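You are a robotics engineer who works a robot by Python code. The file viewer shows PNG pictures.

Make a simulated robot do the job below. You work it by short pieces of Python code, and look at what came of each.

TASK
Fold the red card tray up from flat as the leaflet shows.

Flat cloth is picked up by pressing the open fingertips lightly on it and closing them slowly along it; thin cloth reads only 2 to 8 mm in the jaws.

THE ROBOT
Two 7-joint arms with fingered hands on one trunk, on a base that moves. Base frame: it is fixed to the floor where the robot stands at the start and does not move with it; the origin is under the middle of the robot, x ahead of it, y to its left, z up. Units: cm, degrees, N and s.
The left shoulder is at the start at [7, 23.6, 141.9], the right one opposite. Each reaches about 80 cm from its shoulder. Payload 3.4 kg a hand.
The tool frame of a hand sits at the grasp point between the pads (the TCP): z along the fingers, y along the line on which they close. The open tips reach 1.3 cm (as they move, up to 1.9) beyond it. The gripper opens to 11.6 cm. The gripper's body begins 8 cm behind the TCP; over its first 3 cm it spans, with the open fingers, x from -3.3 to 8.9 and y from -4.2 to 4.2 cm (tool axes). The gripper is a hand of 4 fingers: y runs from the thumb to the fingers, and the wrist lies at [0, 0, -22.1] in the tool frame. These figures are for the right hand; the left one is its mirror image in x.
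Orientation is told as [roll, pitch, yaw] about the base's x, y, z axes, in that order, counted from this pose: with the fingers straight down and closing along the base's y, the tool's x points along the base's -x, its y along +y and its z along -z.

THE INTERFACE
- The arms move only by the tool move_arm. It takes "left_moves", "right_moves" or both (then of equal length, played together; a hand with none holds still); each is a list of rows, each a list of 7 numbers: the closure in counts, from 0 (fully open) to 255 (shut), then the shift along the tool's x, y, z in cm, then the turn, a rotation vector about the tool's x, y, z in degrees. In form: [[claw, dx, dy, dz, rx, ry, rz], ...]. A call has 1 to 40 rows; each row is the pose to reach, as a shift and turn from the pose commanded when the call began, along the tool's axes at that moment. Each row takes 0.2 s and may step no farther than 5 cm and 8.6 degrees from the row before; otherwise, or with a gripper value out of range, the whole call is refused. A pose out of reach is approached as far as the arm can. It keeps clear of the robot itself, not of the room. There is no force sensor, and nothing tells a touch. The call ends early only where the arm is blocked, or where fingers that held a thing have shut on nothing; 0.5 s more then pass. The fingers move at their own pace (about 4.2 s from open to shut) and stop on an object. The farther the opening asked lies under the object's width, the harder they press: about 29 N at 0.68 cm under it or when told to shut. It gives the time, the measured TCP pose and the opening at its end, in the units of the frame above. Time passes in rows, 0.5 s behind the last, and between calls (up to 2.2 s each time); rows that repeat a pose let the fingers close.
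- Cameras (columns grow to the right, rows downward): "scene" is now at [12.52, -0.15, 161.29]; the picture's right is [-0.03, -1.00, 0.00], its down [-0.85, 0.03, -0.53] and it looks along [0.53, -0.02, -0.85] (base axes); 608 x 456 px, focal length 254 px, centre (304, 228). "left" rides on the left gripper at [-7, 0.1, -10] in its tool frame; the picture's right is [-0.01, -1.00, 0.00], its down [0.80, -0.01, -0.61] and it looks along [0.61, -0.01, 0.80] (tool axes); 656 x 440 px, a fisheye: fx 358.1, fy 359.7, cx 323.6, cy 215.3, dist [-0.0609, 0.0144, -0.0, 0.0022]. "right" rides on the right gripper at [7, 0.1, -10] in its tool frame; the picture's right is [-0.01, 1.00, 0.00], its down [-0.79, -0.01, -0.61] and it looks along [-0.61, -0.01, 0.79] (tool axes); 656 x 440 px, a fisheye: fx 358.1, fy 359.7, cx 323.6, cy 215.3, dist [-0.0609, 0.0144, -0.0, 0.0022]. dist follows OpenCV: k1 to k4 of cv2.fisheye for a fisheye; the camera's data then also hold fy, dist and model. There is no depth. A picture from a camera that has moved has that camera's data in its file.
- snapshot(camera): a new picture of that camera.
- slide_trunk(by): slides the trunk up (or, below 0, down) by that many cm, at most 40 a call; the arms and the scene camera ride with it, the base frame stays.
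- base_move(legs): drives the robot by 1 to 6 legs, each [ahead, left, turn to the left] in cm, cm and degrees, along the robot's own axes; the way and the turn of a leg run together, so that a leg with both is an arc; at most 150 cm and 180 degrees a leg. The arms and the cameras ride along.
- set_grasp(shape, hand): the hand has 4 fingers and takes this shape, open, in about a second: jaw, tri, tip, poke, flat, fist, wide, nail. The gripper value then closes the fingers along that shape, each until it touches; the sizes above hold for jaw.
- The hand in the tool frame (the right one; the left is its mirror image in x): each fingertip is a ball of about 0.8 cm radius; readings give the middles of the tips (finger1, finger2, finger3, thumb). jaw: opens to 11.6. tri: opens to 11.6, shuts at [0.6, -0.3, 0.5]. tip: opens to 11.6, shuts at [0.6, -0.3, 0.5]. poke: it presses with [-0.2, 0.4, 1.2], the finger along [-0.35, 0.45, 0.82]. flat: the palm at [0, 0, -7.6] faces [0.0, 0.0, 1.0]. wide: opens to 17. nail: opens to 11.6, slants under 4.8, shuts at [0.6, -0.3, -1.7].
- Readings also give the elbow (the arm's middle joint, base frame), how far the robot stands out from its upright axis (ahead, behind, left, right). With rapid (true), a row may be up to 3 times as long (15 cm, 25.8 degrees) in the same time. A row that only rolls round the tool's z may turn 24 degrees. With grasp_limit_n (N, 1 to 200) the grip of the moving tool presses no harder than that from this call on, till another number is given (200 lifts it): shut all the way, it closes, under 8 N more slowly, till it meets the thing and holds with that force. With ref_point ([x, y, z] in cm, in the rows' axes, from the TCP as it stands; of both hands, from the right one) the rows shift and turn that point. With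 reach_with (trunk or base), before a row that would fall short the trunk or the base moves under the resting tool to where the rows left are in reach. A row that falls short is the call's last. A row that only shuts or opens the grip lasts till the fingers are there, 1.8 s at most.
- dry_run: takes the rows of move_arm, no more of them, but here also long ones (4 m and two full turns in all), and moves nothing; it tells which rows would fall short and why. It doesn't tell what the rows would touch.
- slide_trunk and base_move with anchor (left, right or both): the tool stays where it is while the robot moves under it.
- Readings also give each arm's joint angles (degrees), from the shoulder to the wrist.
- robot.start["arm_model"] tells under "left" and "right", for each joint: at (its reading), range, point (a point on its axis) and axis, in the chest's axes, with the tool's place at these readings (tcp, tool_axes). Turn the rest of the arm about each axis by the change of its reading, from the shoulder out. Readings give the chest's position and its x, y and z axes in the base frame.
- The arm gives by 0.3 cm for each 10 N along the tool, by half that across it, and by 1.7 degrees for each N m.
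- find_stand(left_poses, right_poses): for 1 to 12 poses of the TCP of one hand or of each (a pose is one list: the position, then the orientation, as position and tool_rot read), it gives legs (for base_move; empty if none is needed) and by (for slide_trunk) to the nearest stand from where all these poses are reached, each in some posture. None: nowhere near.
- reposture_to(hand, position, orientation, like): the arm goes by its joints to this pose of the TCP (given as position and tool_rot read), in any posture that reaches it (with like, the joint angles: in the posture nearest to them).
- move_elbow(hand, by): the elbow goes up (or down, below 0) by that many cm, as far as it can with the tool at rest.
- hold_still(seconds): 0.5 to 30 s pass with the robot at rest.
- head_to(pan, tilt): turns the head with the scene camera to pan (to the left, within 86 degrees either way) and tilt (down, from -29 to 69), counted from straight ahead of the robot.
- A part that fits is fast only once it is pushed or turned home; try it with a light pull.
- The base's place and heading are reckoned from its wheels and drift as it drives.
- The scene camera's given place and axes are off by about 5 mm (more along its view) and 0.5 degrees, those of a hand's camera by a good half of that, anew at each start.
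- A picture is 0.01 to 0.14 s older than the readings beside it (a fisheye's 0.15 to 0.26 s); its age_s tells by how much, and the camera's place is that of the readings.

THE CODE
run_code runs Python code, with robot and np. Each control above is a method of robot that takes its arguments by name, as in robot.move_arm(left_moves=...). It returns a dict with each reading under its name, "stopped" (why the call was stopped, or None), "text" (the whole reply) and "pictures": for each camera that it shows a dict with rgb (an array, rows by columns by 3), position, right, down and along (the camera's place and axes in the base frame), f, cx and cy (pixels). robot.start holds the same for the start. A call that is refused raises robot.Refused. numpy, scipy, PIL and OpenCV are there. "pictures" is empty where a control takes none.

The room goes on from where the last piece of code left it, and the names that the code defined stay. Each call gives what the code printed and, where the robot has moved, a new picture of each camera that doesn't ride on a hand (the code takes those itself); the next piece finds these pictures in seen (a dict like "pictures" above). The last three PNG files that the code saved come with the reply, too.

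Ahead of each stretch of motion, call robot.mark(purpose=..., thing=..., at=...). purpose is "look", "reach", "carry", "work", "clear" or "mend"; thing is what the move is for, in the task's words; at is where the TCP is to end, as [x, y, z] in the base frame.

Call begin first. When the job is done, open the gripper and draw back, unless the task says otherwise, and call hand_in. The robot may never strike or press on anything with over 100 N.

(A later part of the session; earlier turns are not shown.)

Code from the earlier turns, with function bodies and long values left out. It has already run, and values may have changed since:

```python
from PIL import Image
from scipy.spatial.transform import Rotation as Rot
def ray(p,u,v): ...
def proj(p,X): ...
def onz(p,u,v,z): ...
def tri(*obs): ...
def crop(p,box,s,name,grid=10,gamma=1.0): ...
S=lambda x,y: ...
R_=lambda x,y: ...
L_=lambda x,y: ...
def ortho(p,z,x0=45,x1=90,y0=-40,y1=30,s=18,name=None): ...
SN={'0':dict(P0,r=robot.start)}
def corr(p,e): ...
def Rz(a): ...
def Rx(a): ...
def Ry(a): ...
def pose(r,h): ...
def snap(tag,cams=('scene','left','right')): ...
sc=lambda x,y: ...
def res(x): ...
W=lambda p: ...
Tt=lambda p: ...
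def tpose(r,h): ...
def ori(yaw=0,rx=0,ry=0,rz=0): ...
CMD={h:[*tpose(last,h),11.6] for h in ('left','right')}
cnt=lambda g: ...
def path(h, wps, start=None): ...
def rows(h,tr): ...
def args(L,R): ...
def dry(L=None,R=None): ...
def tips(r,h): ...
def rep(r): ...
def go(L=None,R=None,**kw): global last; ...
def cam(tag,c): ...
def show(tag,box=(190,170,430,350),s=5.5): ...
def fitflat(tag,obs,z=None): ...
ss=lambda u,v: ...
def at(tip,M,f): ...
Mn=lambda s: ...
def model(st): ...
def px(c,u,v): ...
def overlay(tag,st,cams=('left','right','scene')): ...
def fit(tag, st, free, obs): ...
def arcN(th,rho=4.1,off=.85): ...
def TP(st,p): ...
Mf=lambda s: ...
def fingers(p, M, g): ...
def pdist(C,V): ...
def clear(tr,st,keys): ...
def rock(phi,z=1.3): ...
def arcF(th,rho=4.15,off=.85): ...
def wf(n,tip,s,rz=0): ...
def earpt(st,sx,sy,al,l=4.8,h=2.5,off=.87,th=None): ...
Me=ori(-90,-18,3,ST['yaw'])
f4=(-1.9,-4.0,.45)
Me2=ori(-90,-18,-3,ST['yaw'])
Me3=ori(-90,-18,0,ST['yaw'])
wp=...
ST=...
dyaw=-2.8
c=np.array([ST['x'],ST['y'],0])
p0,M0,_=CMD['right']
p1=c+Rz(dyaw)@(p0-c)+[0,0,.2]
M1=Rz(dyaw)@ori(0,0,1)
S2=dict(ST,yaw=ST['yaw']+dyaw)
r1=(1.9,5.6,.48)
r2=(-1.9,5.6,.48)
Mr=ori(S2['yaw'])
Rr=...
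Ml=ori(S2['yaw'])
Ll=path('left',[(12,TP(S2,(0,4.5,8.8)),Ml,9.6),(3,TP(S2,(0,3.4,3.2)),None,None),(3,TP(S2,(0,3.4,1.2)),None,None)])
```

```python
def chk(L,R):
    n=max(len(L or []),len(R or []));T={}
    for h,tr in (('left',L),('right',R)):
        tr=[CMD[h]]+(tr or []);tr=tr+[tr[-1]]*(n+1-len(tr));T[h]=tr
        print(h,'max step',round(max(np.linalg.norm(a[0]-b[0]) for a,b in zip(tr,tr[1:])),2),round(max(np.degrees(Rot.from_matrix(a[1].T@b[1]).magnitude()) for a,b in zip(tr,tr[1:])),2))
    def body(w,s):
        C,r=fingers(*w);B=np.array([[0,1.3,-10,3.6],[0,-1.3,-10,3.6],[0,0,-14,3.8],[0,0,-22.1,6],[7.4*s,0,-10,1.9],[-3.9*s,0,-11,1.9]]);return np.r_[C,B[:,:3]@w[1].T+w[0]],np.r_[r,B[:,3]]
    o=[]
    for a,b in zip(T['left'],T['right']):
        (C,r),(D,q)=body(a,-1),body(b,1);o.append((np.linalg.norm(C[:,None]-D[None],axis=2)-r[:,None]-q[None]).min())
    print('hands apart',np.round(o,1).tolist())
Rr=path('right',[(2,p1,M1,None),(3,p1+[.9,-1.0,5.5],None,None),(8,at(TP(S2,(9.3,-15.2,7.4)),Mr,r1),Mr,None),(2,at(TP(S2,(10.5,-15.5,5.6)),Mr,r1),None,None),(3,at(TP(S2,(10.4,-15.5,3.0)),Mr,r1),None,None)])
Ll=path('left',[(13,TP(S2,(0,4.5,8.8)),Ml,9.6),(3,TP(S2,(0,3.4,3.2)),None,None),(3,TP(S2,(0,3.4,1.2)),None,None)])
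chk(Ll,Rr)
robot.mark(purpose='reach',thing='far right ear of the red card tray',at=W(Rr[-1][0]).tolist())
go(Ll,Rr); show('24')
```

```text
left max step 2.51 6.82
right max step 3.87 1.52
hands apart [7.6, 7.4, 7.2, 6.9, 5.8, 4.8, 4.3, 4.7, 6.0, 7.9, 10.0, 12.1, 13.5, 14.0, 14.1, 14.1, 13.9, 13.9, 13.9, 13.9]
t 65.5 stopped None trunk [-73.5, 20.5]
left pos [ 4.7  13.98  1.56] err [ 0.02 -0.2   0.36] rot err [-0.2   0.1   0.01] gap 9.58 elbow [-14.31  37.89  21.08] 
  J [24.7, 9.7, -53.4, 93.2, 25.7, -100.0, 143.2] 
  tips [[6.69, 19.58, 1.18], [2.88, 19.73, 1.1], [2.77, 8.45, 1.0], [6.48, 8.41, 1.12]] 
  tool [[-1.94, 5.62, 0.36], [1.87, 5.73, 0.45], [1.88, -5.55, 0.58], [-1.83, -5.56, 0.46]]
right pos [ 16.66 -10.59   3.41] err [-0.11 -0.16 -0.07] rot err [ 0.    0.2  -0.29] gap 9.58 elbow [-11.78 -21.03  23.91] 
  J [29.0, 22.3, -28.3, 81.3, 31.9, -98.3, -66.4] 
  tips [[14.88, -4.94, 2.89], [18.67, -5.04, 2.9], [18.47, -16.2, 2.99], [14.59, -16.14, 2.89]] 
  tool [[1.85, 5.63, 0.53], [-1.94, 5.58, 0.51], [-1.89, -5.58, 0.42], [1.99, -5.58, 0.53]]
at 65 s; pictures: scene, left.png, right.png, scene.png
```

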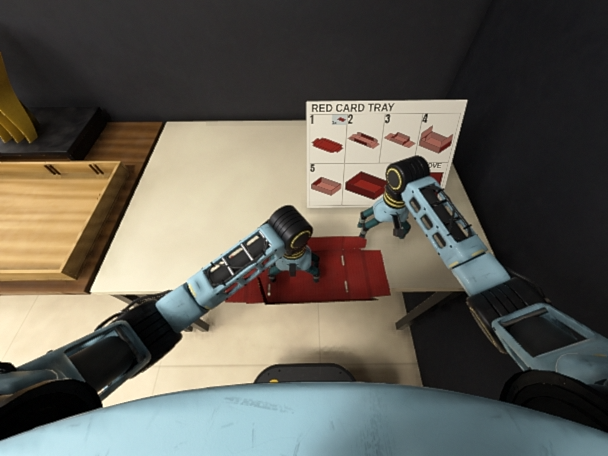

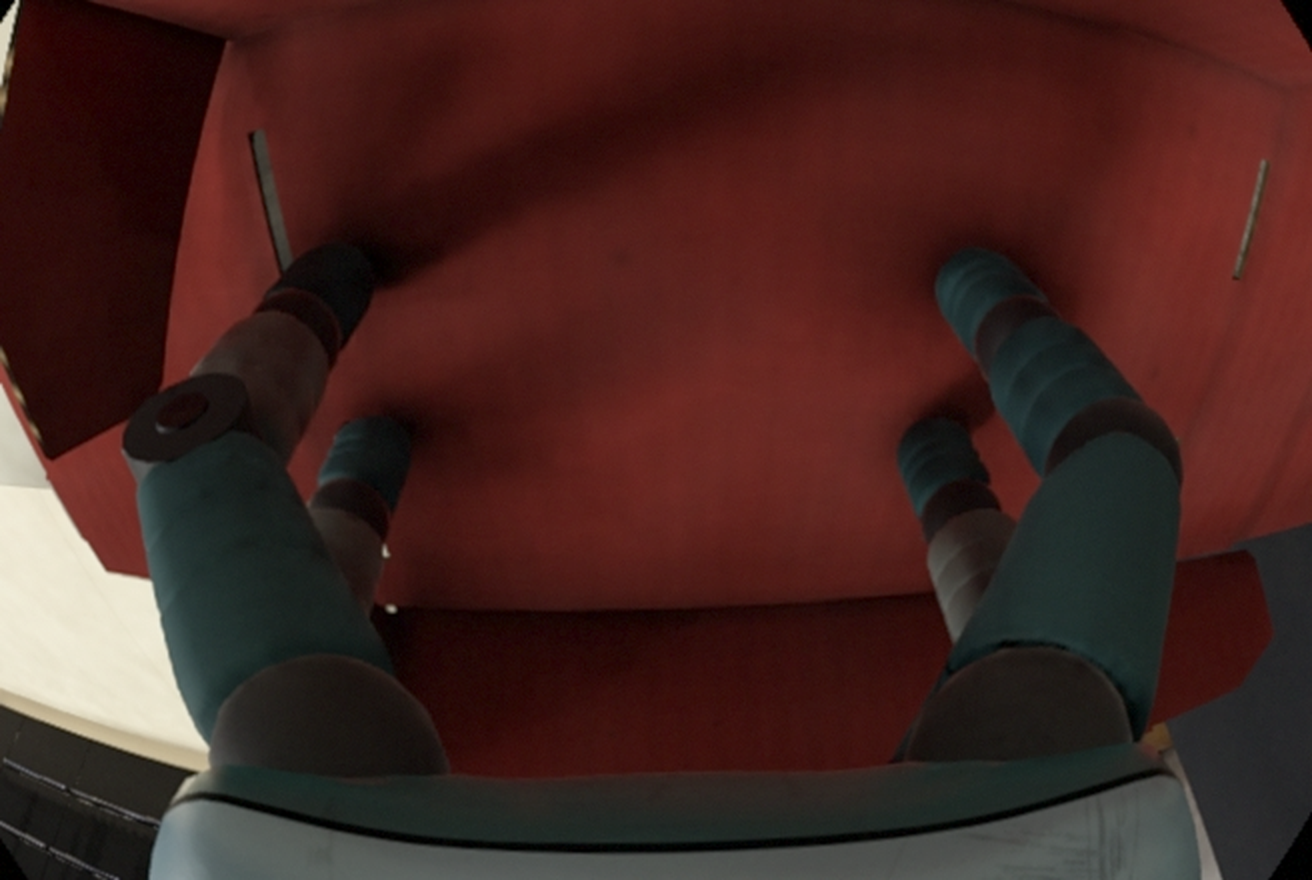

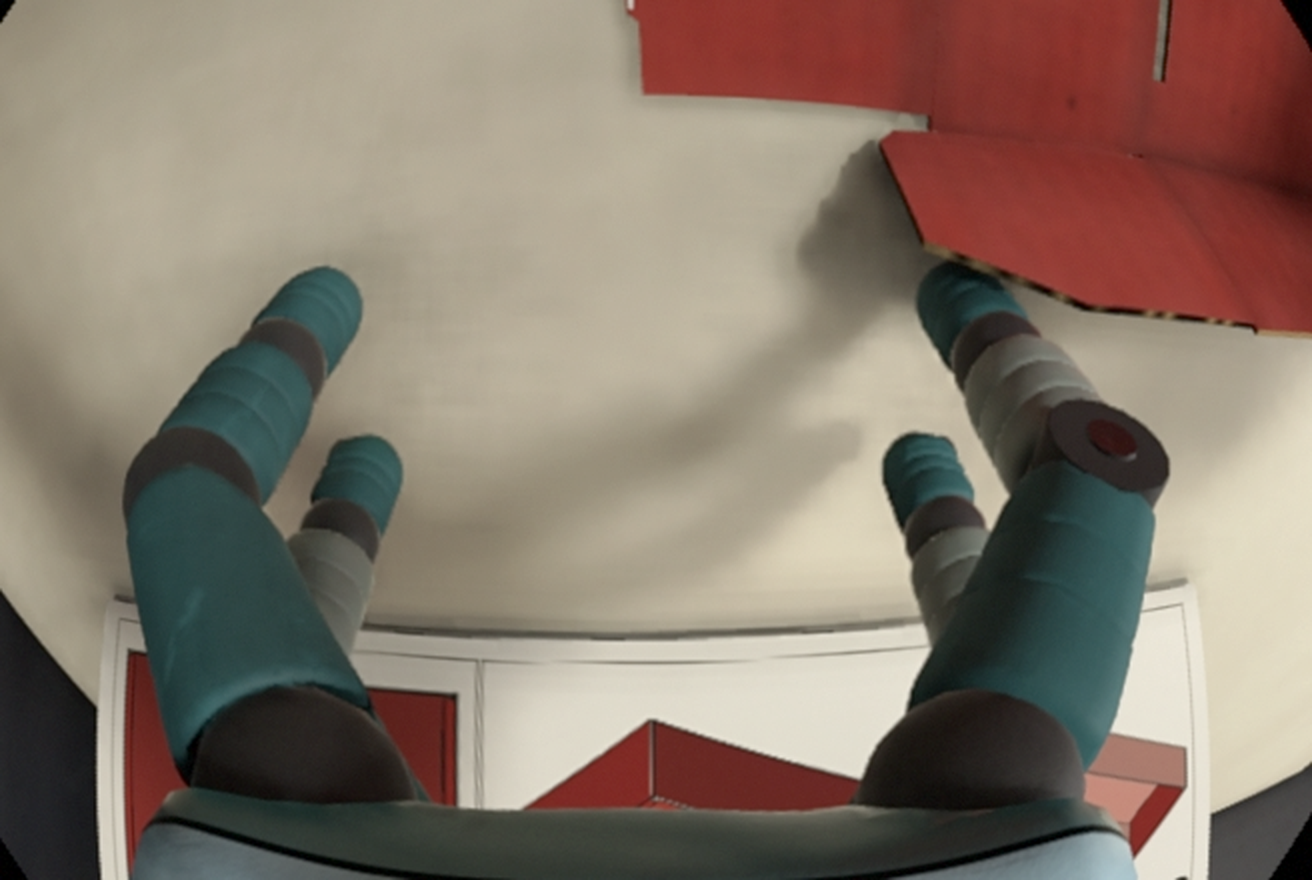

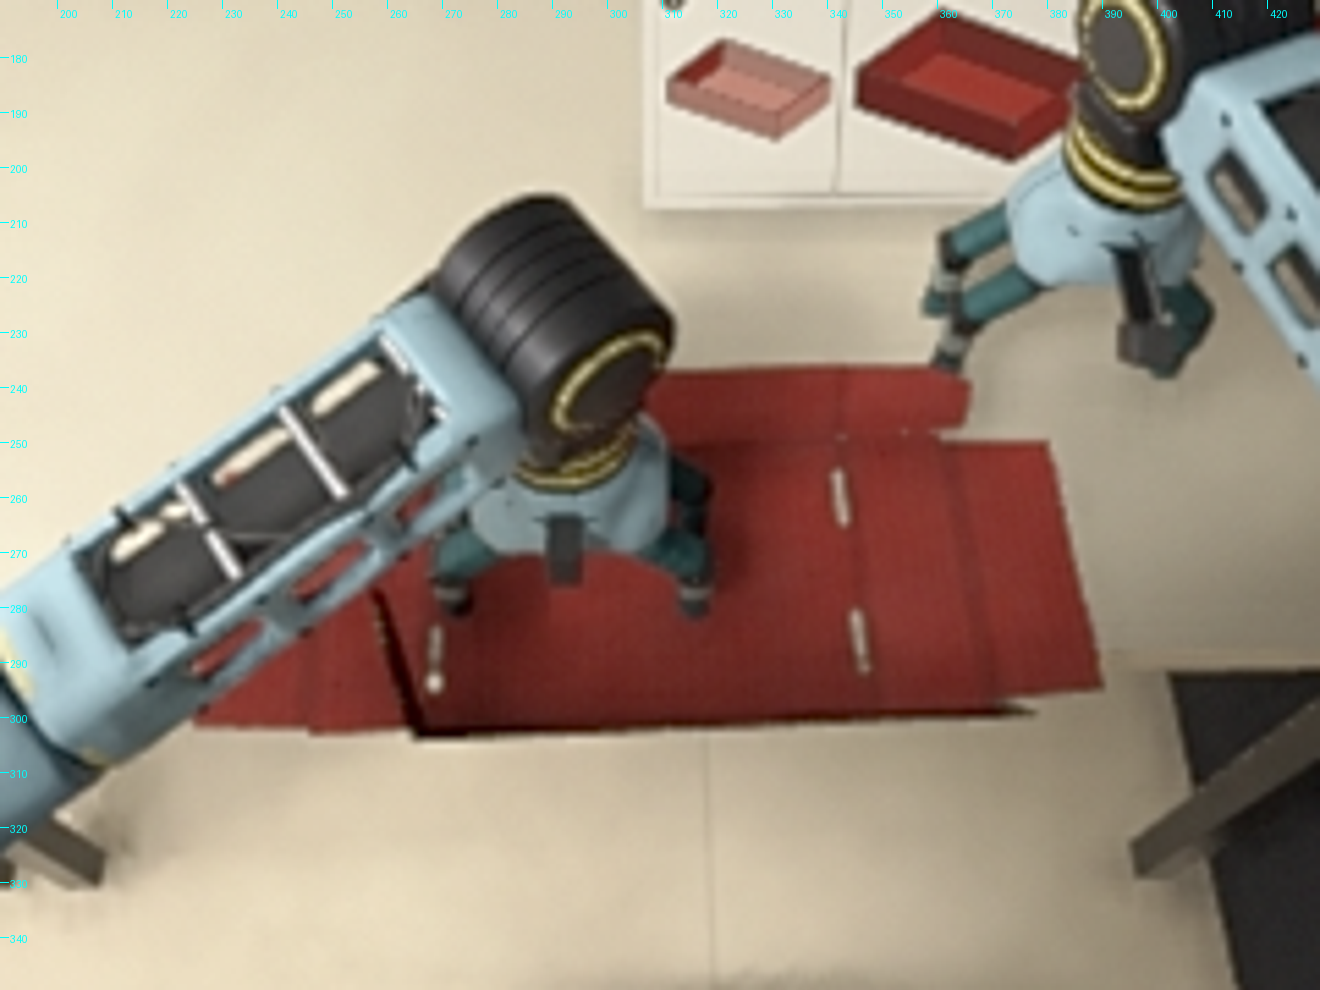

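```python
o24=[('left','sFL',1,2,255,133,'m'),('left','sFR',1,2,1266,160,'m'),('left','sFR',0,3,1237,278,'m'),('left','iL',2,None,106,571),('left','NR',3,None,1274,634),('right','iR',1,None,643,94),('right','sFR',1,2,1160,82,'m'),('right','FR',3,None,923,244),('right','F',2,None,1256,333),('scene','iR',1,None,1047,441),('scene','iR',2,None,1104,688)]
ST=fit('24',ST,['x','y','yaw','F','N'],o24)
fit('24',ST,['x','y','yaw','z'],o24[:4]);fit('24',ST,['x','y','F'],o24[5:9])
Mr=ori(ST['yaw'])
def er(n,p,f): return (n,at(p,Mr,f),Mr,None)
wp=[er(2,earpt(ST,1,-1,20,5.2,2.6),r1),er(2,earpt(ST,1,-1,52,5.4,2.2),r1),er(2,earpt(ST,1,-1,78,5.9,1.9),r1),er(2,earpt(ST,1,-1,95,4.2,2.1),r2),er(2,earpt(ST,1,-1,130,4.7,2.1),r2),er(2,earpt(ST,1,-1,137,4.7,2.1),r2),er(3,earpt(ST,1,-1,95,4.7,2.1),r2),
 er(3,TP(ST,(-2.6,-16.2,3.7)),r1),er(2,TP(ST,(-6.8,-18.6,3.5)),r1),er(3,TP(ST,(-9.6,-18.4,3.1)),r2),er(2,TP(ST,(-10.4,-15.7,3.0)),r2)]
Rr=path('right',wp);Ll=path('left',[(2,CMD['left'][0]-[0,0,.1],None,None)])
chk(Ll,Rr);clear(Rr,ST,['F','NR','N'])
robot.mark(purpose='work',thing='far right ear of the red card tray',at=W(Rr[11][0]).tolist())
go(Ll,Rr); show('25')
```

```text
{'x': 4.55, 'y': 10.8, 'yaw': 1.79, 'F': 71.85, 'N': 70.11} rms 0.95
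{'x': 4.58, 'y': 10.71, 'yaw': 1.76, 'z': 0.38} rms 0.33
{'x': 4.53, 'y': 10.85, 'F': 71.33} rms 0.56
left max step 0.05 0.0
right max step 2.56 1.15
hands apart [13.9, 13.3, 12.4, 11.5, 10.5, 9.4, 8.3, 7.6, 6.9, 5.4, 4.2, 3.8, 3.6, 4.2, 5.5, 6.8, 8.4, 10.3, 12.1, 13.9, 14.7, 14.9, 15.6, 16.1, 15.2, 14.1]
F [4.6, 4.5, 3.9, 3.2, 2.5, 2.1, 2.8, 3.5, 3.4, 3.4, 3.2, 3.0, 3.2, 3.5, 4.0, 4.8, 6.4, 8.1, 10.5, 12.7, 14.6, 16.7, 18.0, 18.0, 17.8]
NR [15.5, 13.8, 12.4, 11.2, 10.4, 9.5, 8.1, 7.1, 7.2, 7.5, 7.5, 7.6, 7.6, 7.1, 6.7, 6.2, 5.6, 4.7, 3.0, 1.3, 1.0, 0.6, 1.0, 1.0, 0.9]
N [16.3, 14.7, 13.2, 11.9, 10.8, 9.7, 8.1, 7.1, 7.1, 7.2, 7.3, 7.4, 7.3, 7.1, 6.7, 6.6, 6.8, 7.2, 7.5, 7.6, 7.3, 7.3, 7.2, 5.9, 4.7]
t 72.0 stopped None trunk [-73.5, 20.5]
left pos [ 5.   13.72  1.45] err [ 0.32 -0.46  0.35] rot err [-0.1   0.1   0.01] gap 9.64 elbow [-14.32  37.62  21.13] 
  J [25.0, 9.3, -53.3, 92.5, 25.7, -99.9, 143.0] 
  tips [[7.03, 19.47, 0.87], [3.12, 19.45, 0.88], [3.05, 8.16, 1.06], [6.84, 8.01, 1.03]] 
  tool [[-1.99, 5.77, 0.57], [1.92, 5.71, 0.57], [1.9, -5.58, 0.4], [-1.89, -5.69, 0.43]]
right pos [ -7.23 -10.89   3.56] err [-0.15 -0.02  0.08] rot err [0.   0.   0.01] gap 9.61 elbow [-31.54 -28.8   24.14] 
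  J [-20.3, 40.9, -18.1, 134.9, 28.6, -97.6, -52.0] 
  tips [[-9.31, -5.3, 3.05], [-5.47, -5.25, 3.05], [-5.17, -16.41, 3.14], [-9.05, -16.53, 3.03]] 
  tool [[1.9, 5.65, 0.51], [-1.94, 5.58, 0.51], [-1.89, -5.58, 0.42], [1.99, -5.58, 0.53]]
at 72 s; pictures: scene, left.png, right.png, scene.png
```

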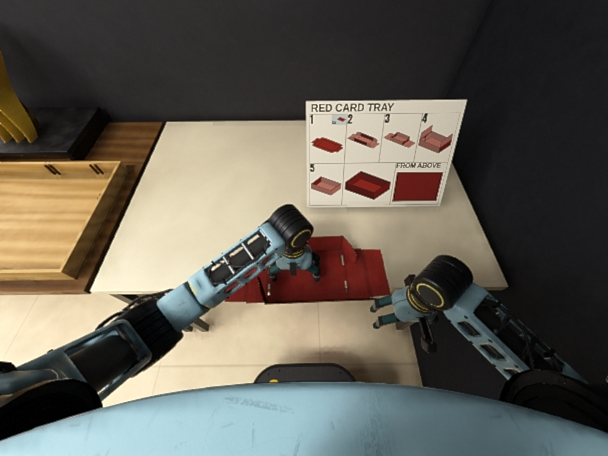

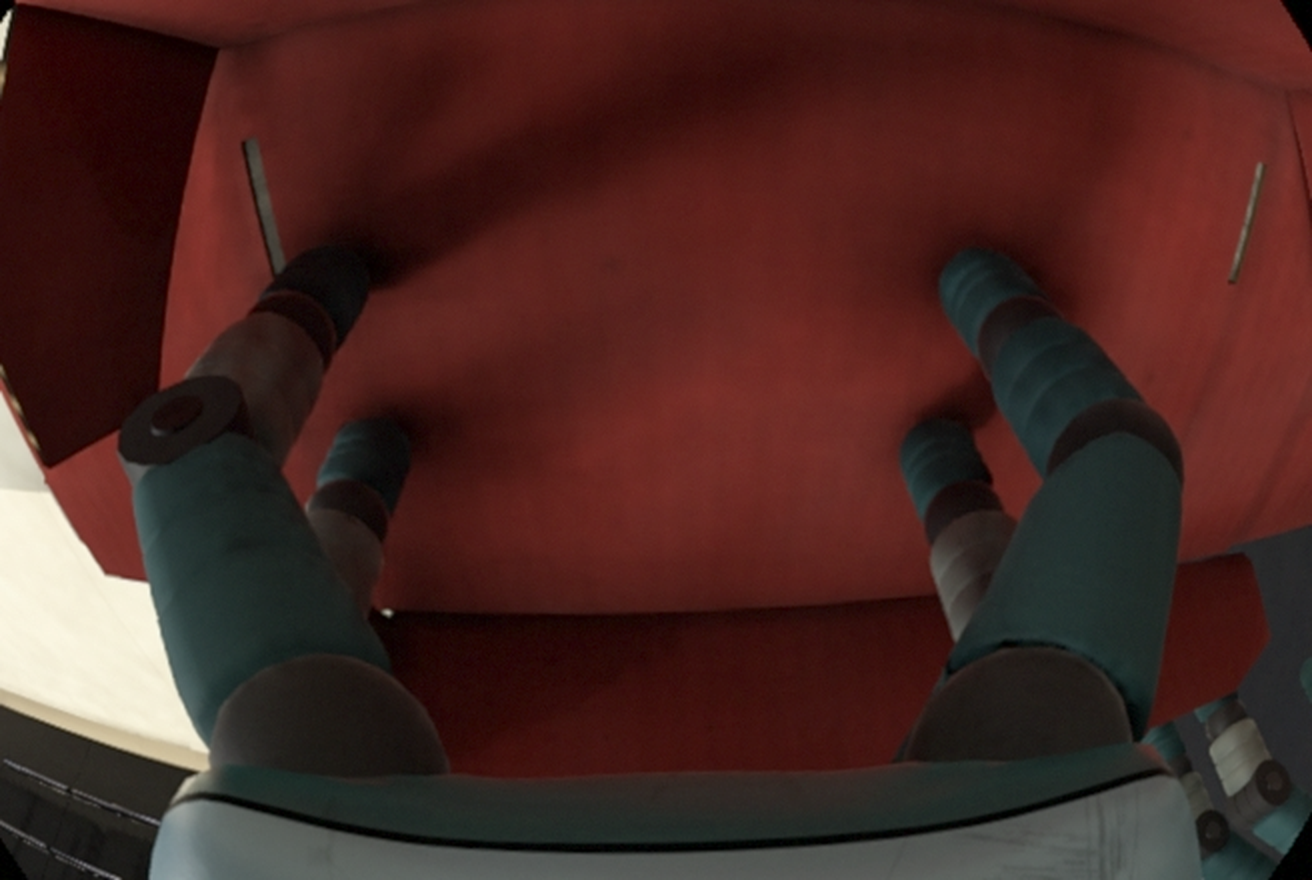

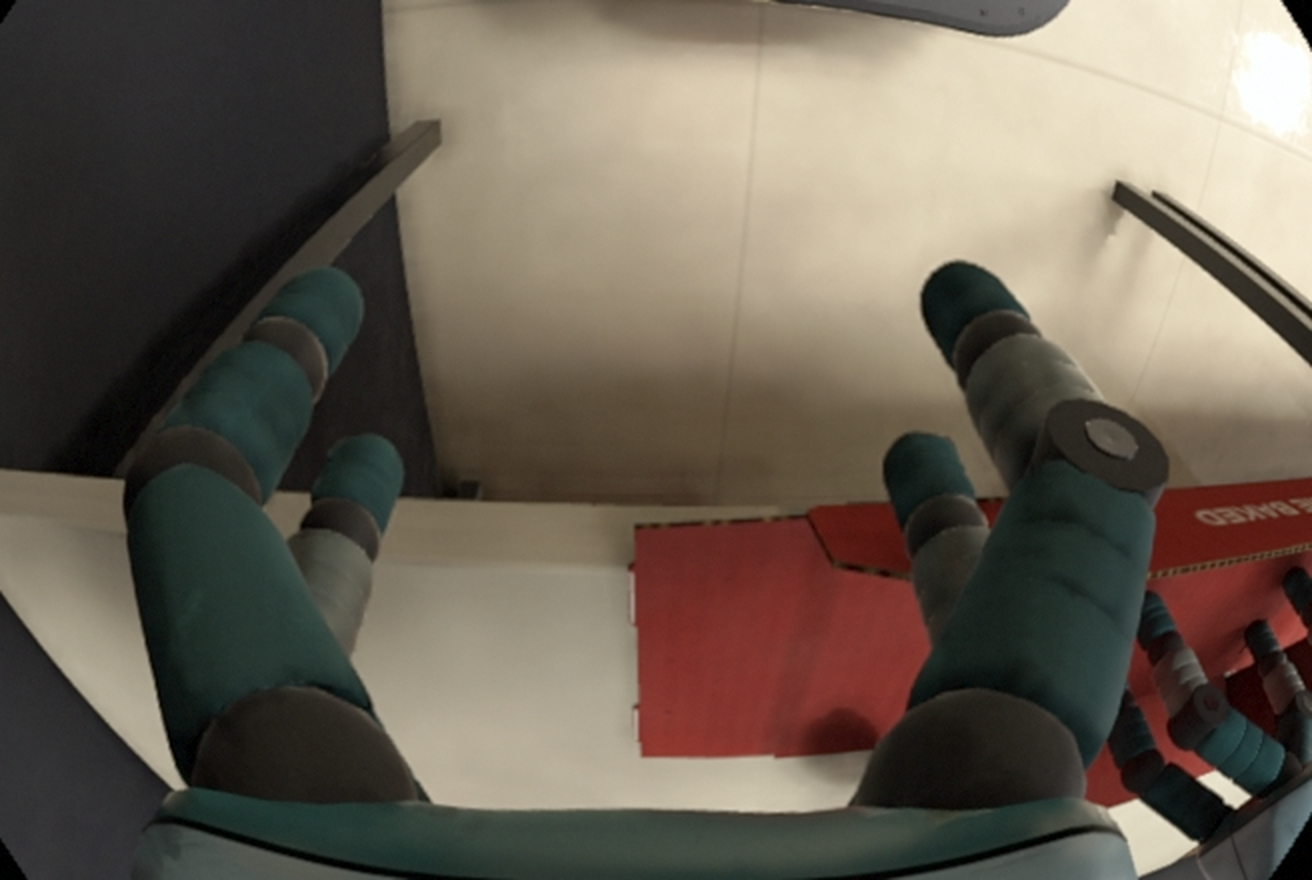

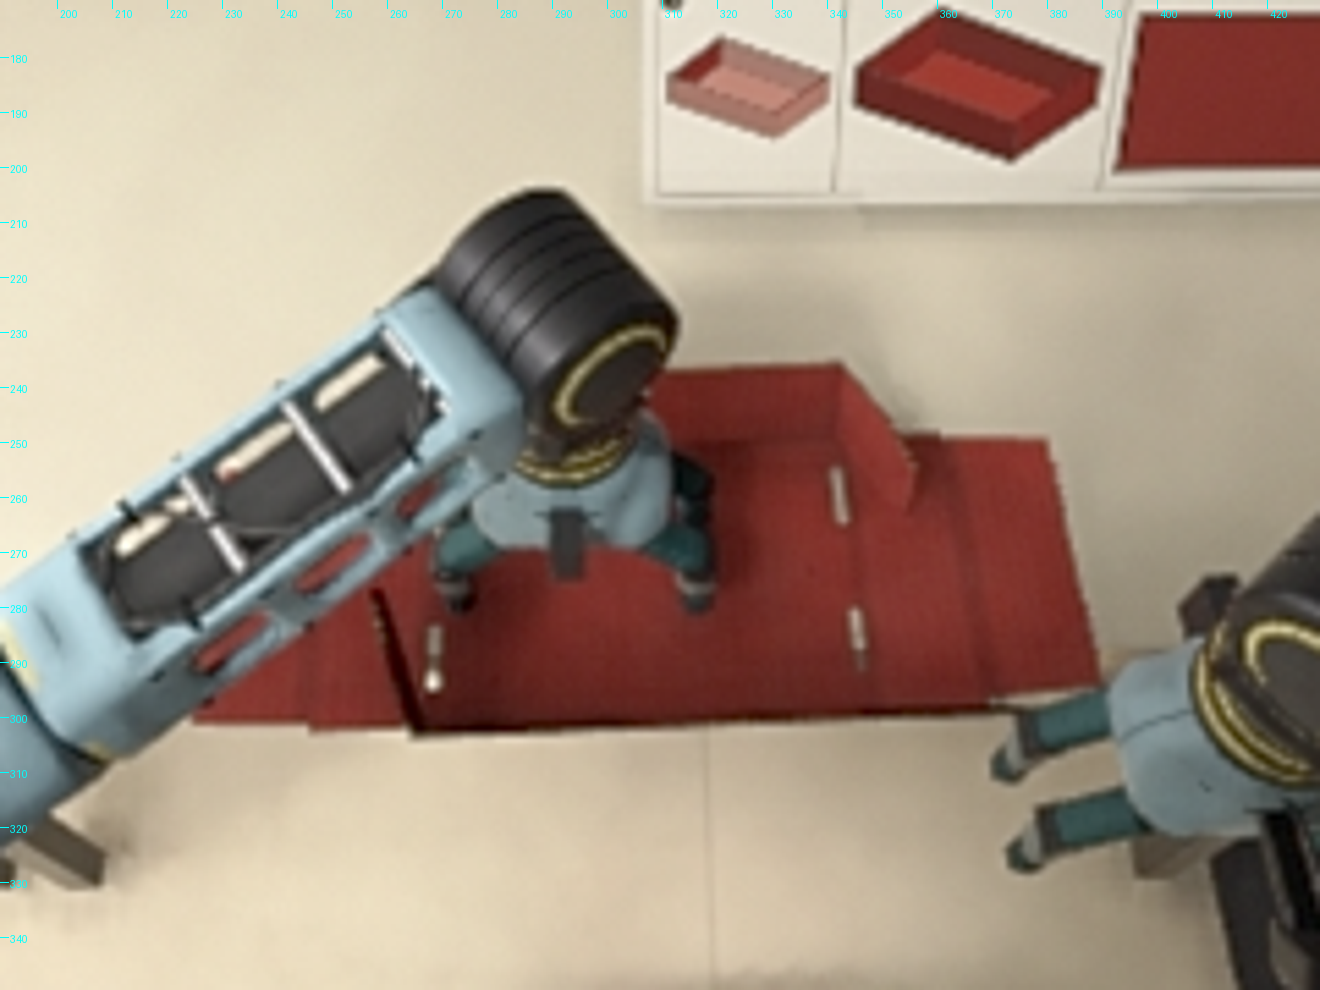

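```python
ST.update(x=4.65,y=10.75,FR=68)
wp=[er(2,earpt(ST,-1,-1,20,5.2,2.6),r2),er(2,earpt(ST,-1,-1,52,5.4,2.2),r2),er(2,earpt(ST,-1,-1,78,5.9,1.9),r2),er(2,earpt(ST,-1,-1,95,4.2,2.1),r1),er(2,earpt(ST,-1,-1,132,4.7,2.1),r1),er(2,earpt(ST,-1,-1,142,4.7,2.1),r1),(2,None,None,None),er(3,earpt(ST,-1,-1,95,4.7,2.1),r1),er(2,TP(ST,(-4.2,-14.3,4.2)),r1)]
Rr=path('right',wp)
chk(None,Rr);clear(Rr,ST,['FR','N'])
robot.mark(purpose='work',thing='near right ear of the red card tray',at=W(Rr[11][0]).tolist())
go(None,Rr); snap('26')
GE=5.5; r3=(-1.9,-3.55,.47); Mh=ori(0,20)
Rr=path('right',[(6,at((-.9,-13.2,2.2),Mh,r3),Mh,GE),(3,at((-.95,-12.0,-.9),Mh,r3),None,None)])
Ll=path('left',[(4,None,Rz(-2.5)@CMD['left'][1],None)])
chk(Ll,Rr);ST['NR']=70;clear(Rr,ST,['NR','iR','R'])
robot.mark(purpose='reach',thing='right end wall of the red card tray',at=W(Rr[-1][0]).tolist())
go(Ll,Rr); show('27')
```

```text
left max step 0.0 0.0
right max step 2.15 0.0
hands apart [14.1, 13.5, 12.6, 11.7, 10.7, 9.6, 8.5, 7.8, 7.0, 5.4, 4.2, 3.7, 3.4, 3.4, 3.4, 4.1, 5.4, 6.9, 9.0, 10.4]
FR [10.2, 8.2, 6.7, 5.3, 4.3, 3.5, 2.2, 1.9, 3.3, 4.6, 5.1, 5.2, 5.2, 5.2, 4.7, 3.2, 1.7, 1.0, 1.8]
N [4.4, 4.5, 3.9, 3.2, 2.5, 2.1, 2.8, 3.5, 3.4, 3.3, 3.0, 2.8, 2.8, 2.8, 3.1, 3.7, 4.0, 4.3, 4.9]
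t 76.5 stopped None trunk [-73.5, 20.5]
left pos [ 5.01 13.77  1.48] err [ 0.33 -0.41  0.38] rot err [-0.2   0.2   0.01] gap 9.68 elbow [-14.32  37.62  21.13] 
  J [25.1, 9.4, -53.3, 92.6, 25.8, -100.1, 143.0] 
  tips [[6.99, 19.34, 0.94], [3.19, 19.34, 0.97], [3.12, 8.26, 1.0], [6.9, 8.18, 0.97]] 
  tool [[-1.94, 5.58, 0.52], [1.86, 5.55, 0.5], [1.84, -5.53, 0.51], [-1.94, -5.58, 0.52]]
right pos [ 3.07 -9.38  4.72] err [ 0.1  -0.16  0.04] rot err [ 0.1  -0.1   0.01] gap 9.53 elbow [-22.71 -25.08  21.58] 
  J [3.9, 31.6, -23.9, 117.3, 31.6, -104.8, -56.9] 
  tips [[0.97, -3.88, 4.35], [4.84, -3.74, 4.23], [5.14, -14.89, 4.3], [1.26, -15.01, 4.18]] 
  tool [[1.93, 5.56, 0.38], [-1.94, 5.58, 0.51], [-1.89, -5.58, 0.42], [1.99, -5.58, 0.53]]
left max step 0.0 0.63
right max step 1.55 3.35
hands apart [10.4, 10.9, 11.3, 11.9, 12.6, 13.3, 13.8, 13.5, 12.9, 12.6]
NR [1.5, 1.7, 2.3, 3.2, 4.0, 4.5, 4.2, 3.6, 3.3]
iR [3.7, 3.7, 3.6, 3.2, 2.8, 2.3, 1.5, 0.8, 0.5]
R [3.4, 3.5, 3.7, 3.7, 3.7, 3.7, 2.7, 1.2, 0.4]
t 78.9 stopped None trunk [-73.5, 20.5]
left pos [ 4.63 13.77  1.49] err [-0.05 -0.41  0.39] rot err [-0.1   0.    0.71] gap 9.59 elbow [-14.12  37.76  21.07] 
  J [25.1, 9.7, -53.6, 92.8, 25.9, -99.8, 141.7] 
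  tips [[6.79, 19.26, 0.96], [2.89, 19.42, 1.08], [2.5, 8.23, 1.0], [6.35, 8.11, 0.98]] 
  tool [[-1.94, 5.58, 0.52], [1.97, 5.58, 0.4], [1.91, -5.62, 0.5], [-1.94, -5.58, 0.52]]
right pos [-2.9  -8.91  0.67] err [-0.05 -0.08 -0.08] rot err [ 0.2 -0.1  0. ] gap 5.48 elbow [-31.87 -26.55  22.51] 
  J [-19.0, 33.4, -7.7, 120.1, 46.8, -85.4, -67.9] 
  tips [[-4.81, -5.43, 1.38], [-1.05, -5.39, 1.4], [-1.05, -12.06, -0.98], [-4.8, -12.15, -1.04]] 
  tool [[1.91, 3.51, 0.53], [-1.85, 3.55, 0.53], [-1.85, -3.53, 0.47], [1.9, -3.63, 0.48]]
at 79 s; pictures: scene, left.png, right.png, scene.png
```

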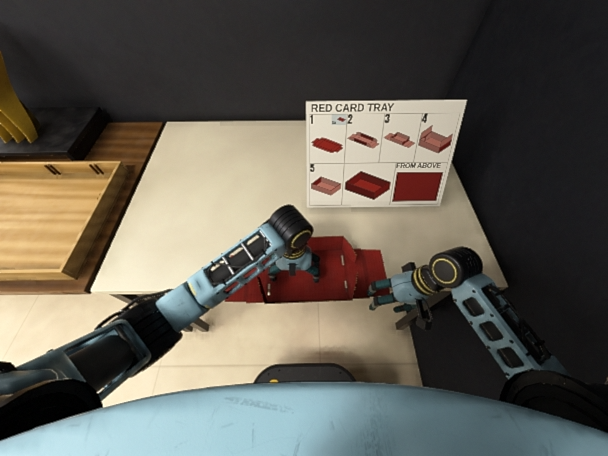

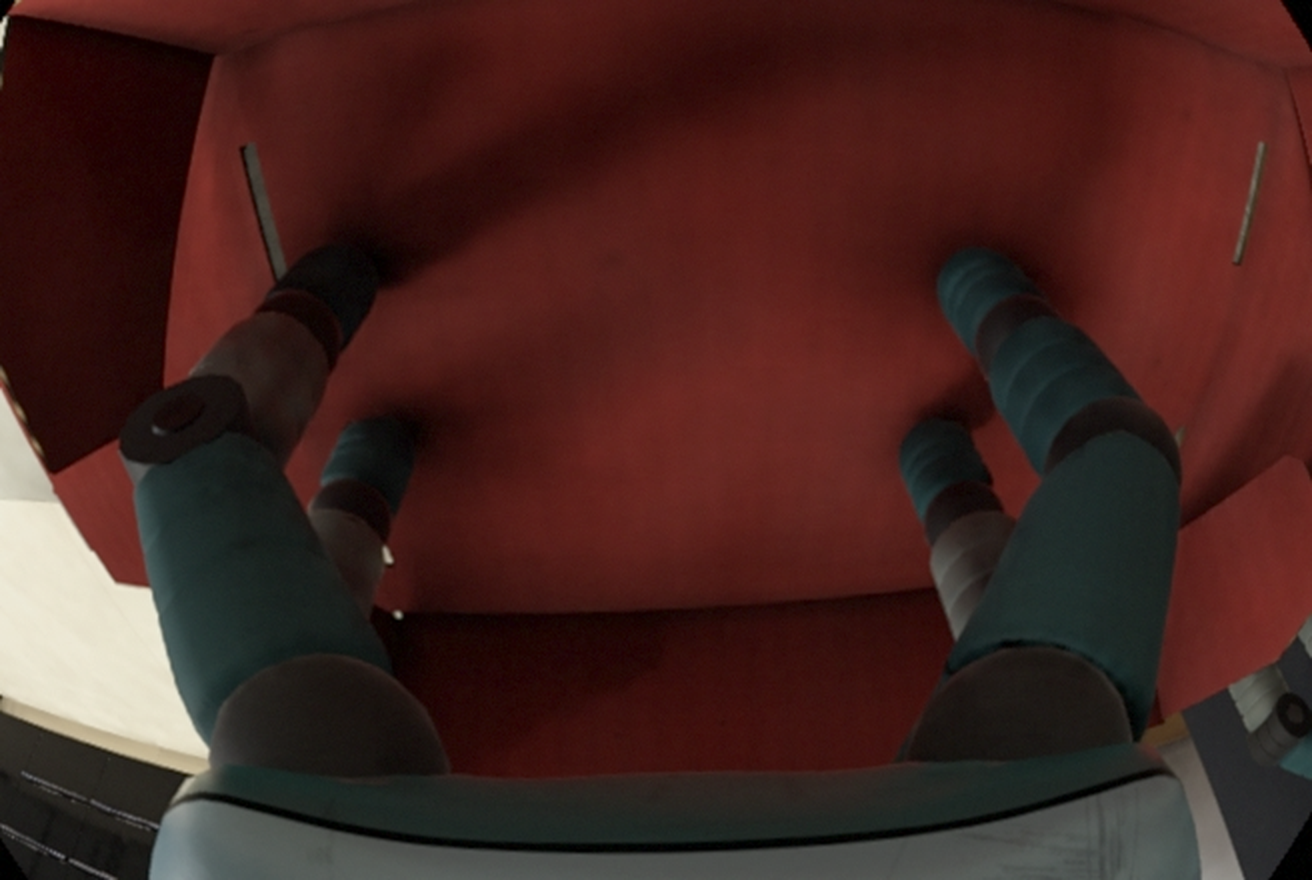

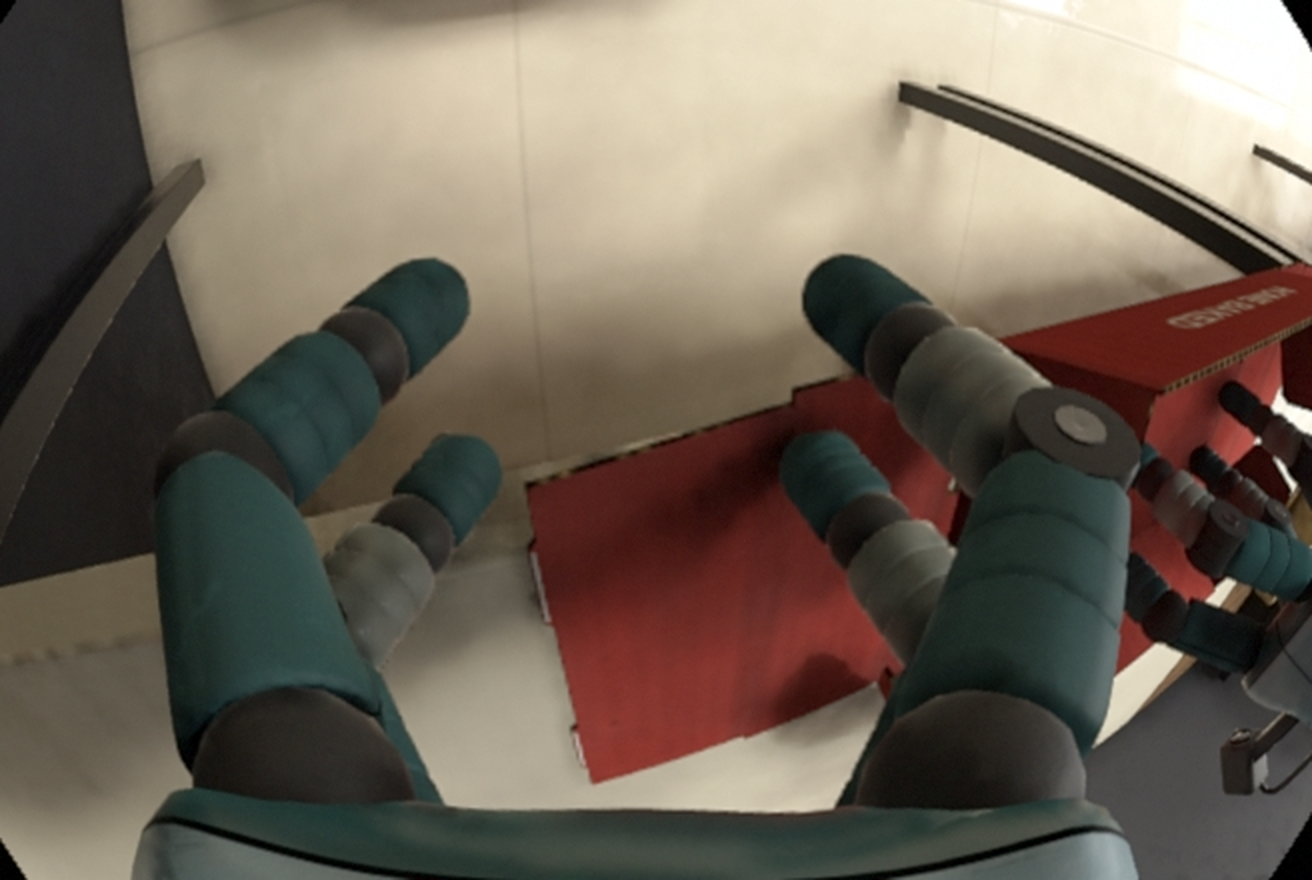

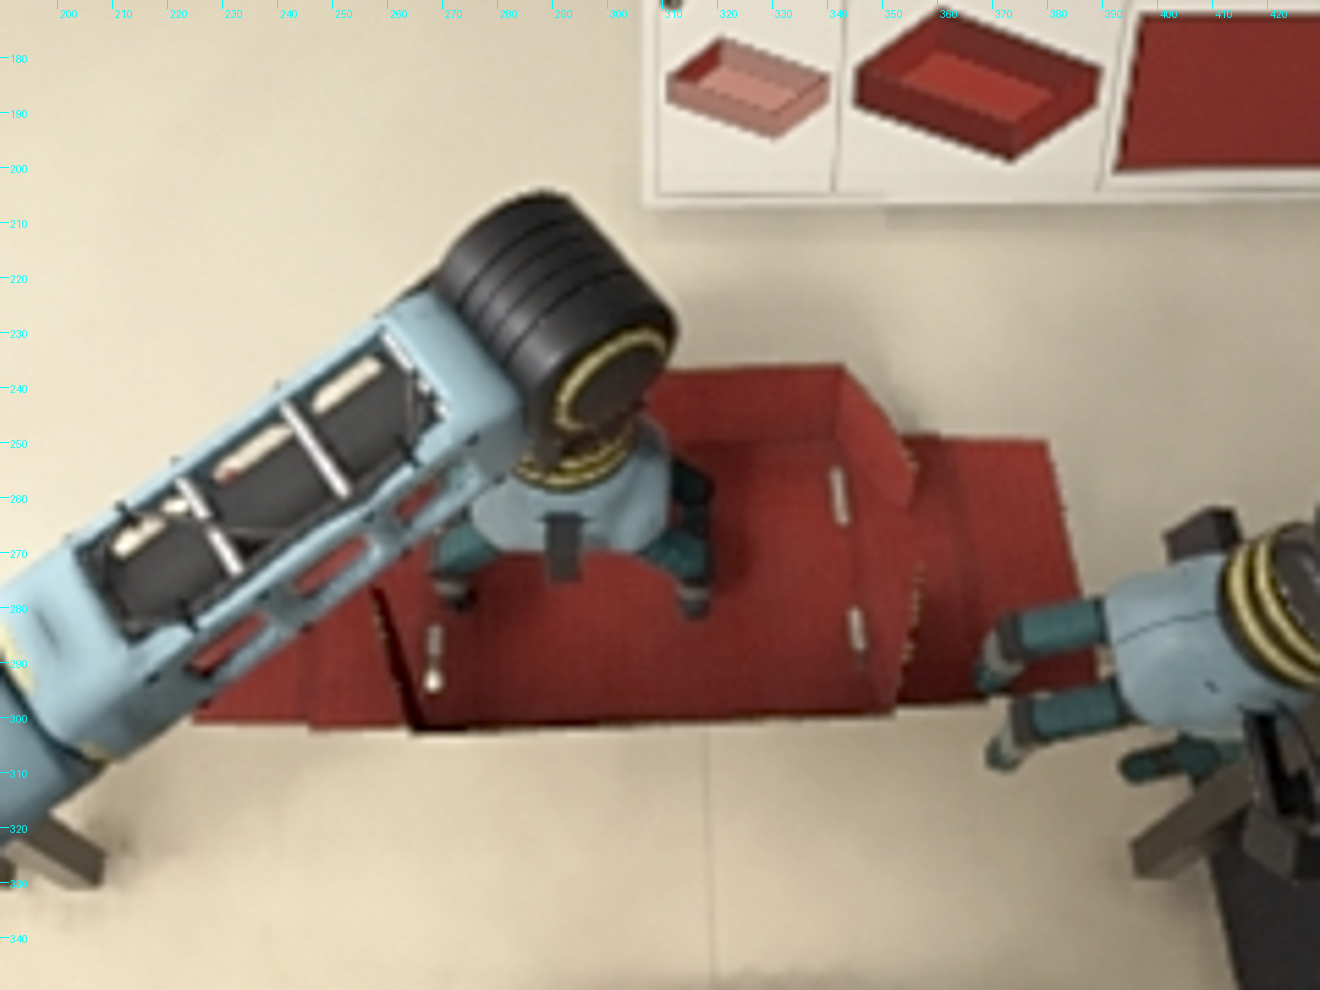

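```python
o27=[('left','sFL',1,2,246,146,'m'),('left','sFR',1,2,1262,143,'m'),('left','sFR',0,3,1238,263,'m'),('left','iL',2,None,116,582),('left','NR',1,None,1284,457),('right','iR',1,None,593,783),('right','iR',2,None,526,487),('right','R',2,None,792,392),('right','N',2,None,1158,392),('scene','iR',1,None,1046,440),('scene','FR',2,None,908,513),('scene','FR',3,None,917,468)]
ST=fit('27',ST,['x','y','yaw','N','NR','FR'],o27)
q=cam('27','right')
print([onz(q,u/2-.5,v/2-.5,z) for u,v,z in [(526,487,.33),(10,660,.2),(150,635,.2),(480,563,.2)]])
overlay('27',ST)
```

```text
{'x': 4.51, 'y': 10.67, 'yaw': 1.47, 'N': 69.27, 'NR': 70.23, 'FR': 65.77} rms 1.21
[array([ -1.57, -10.76,   0.33]), array([  0.3 , -24.06,   0.2 ]), array([  0.27, -19.5 ,   0.2 ]), array([  0.2 , -11.89,   0.2 ])]
at 79 s; pictures: left.png, right.png, scene.png
```

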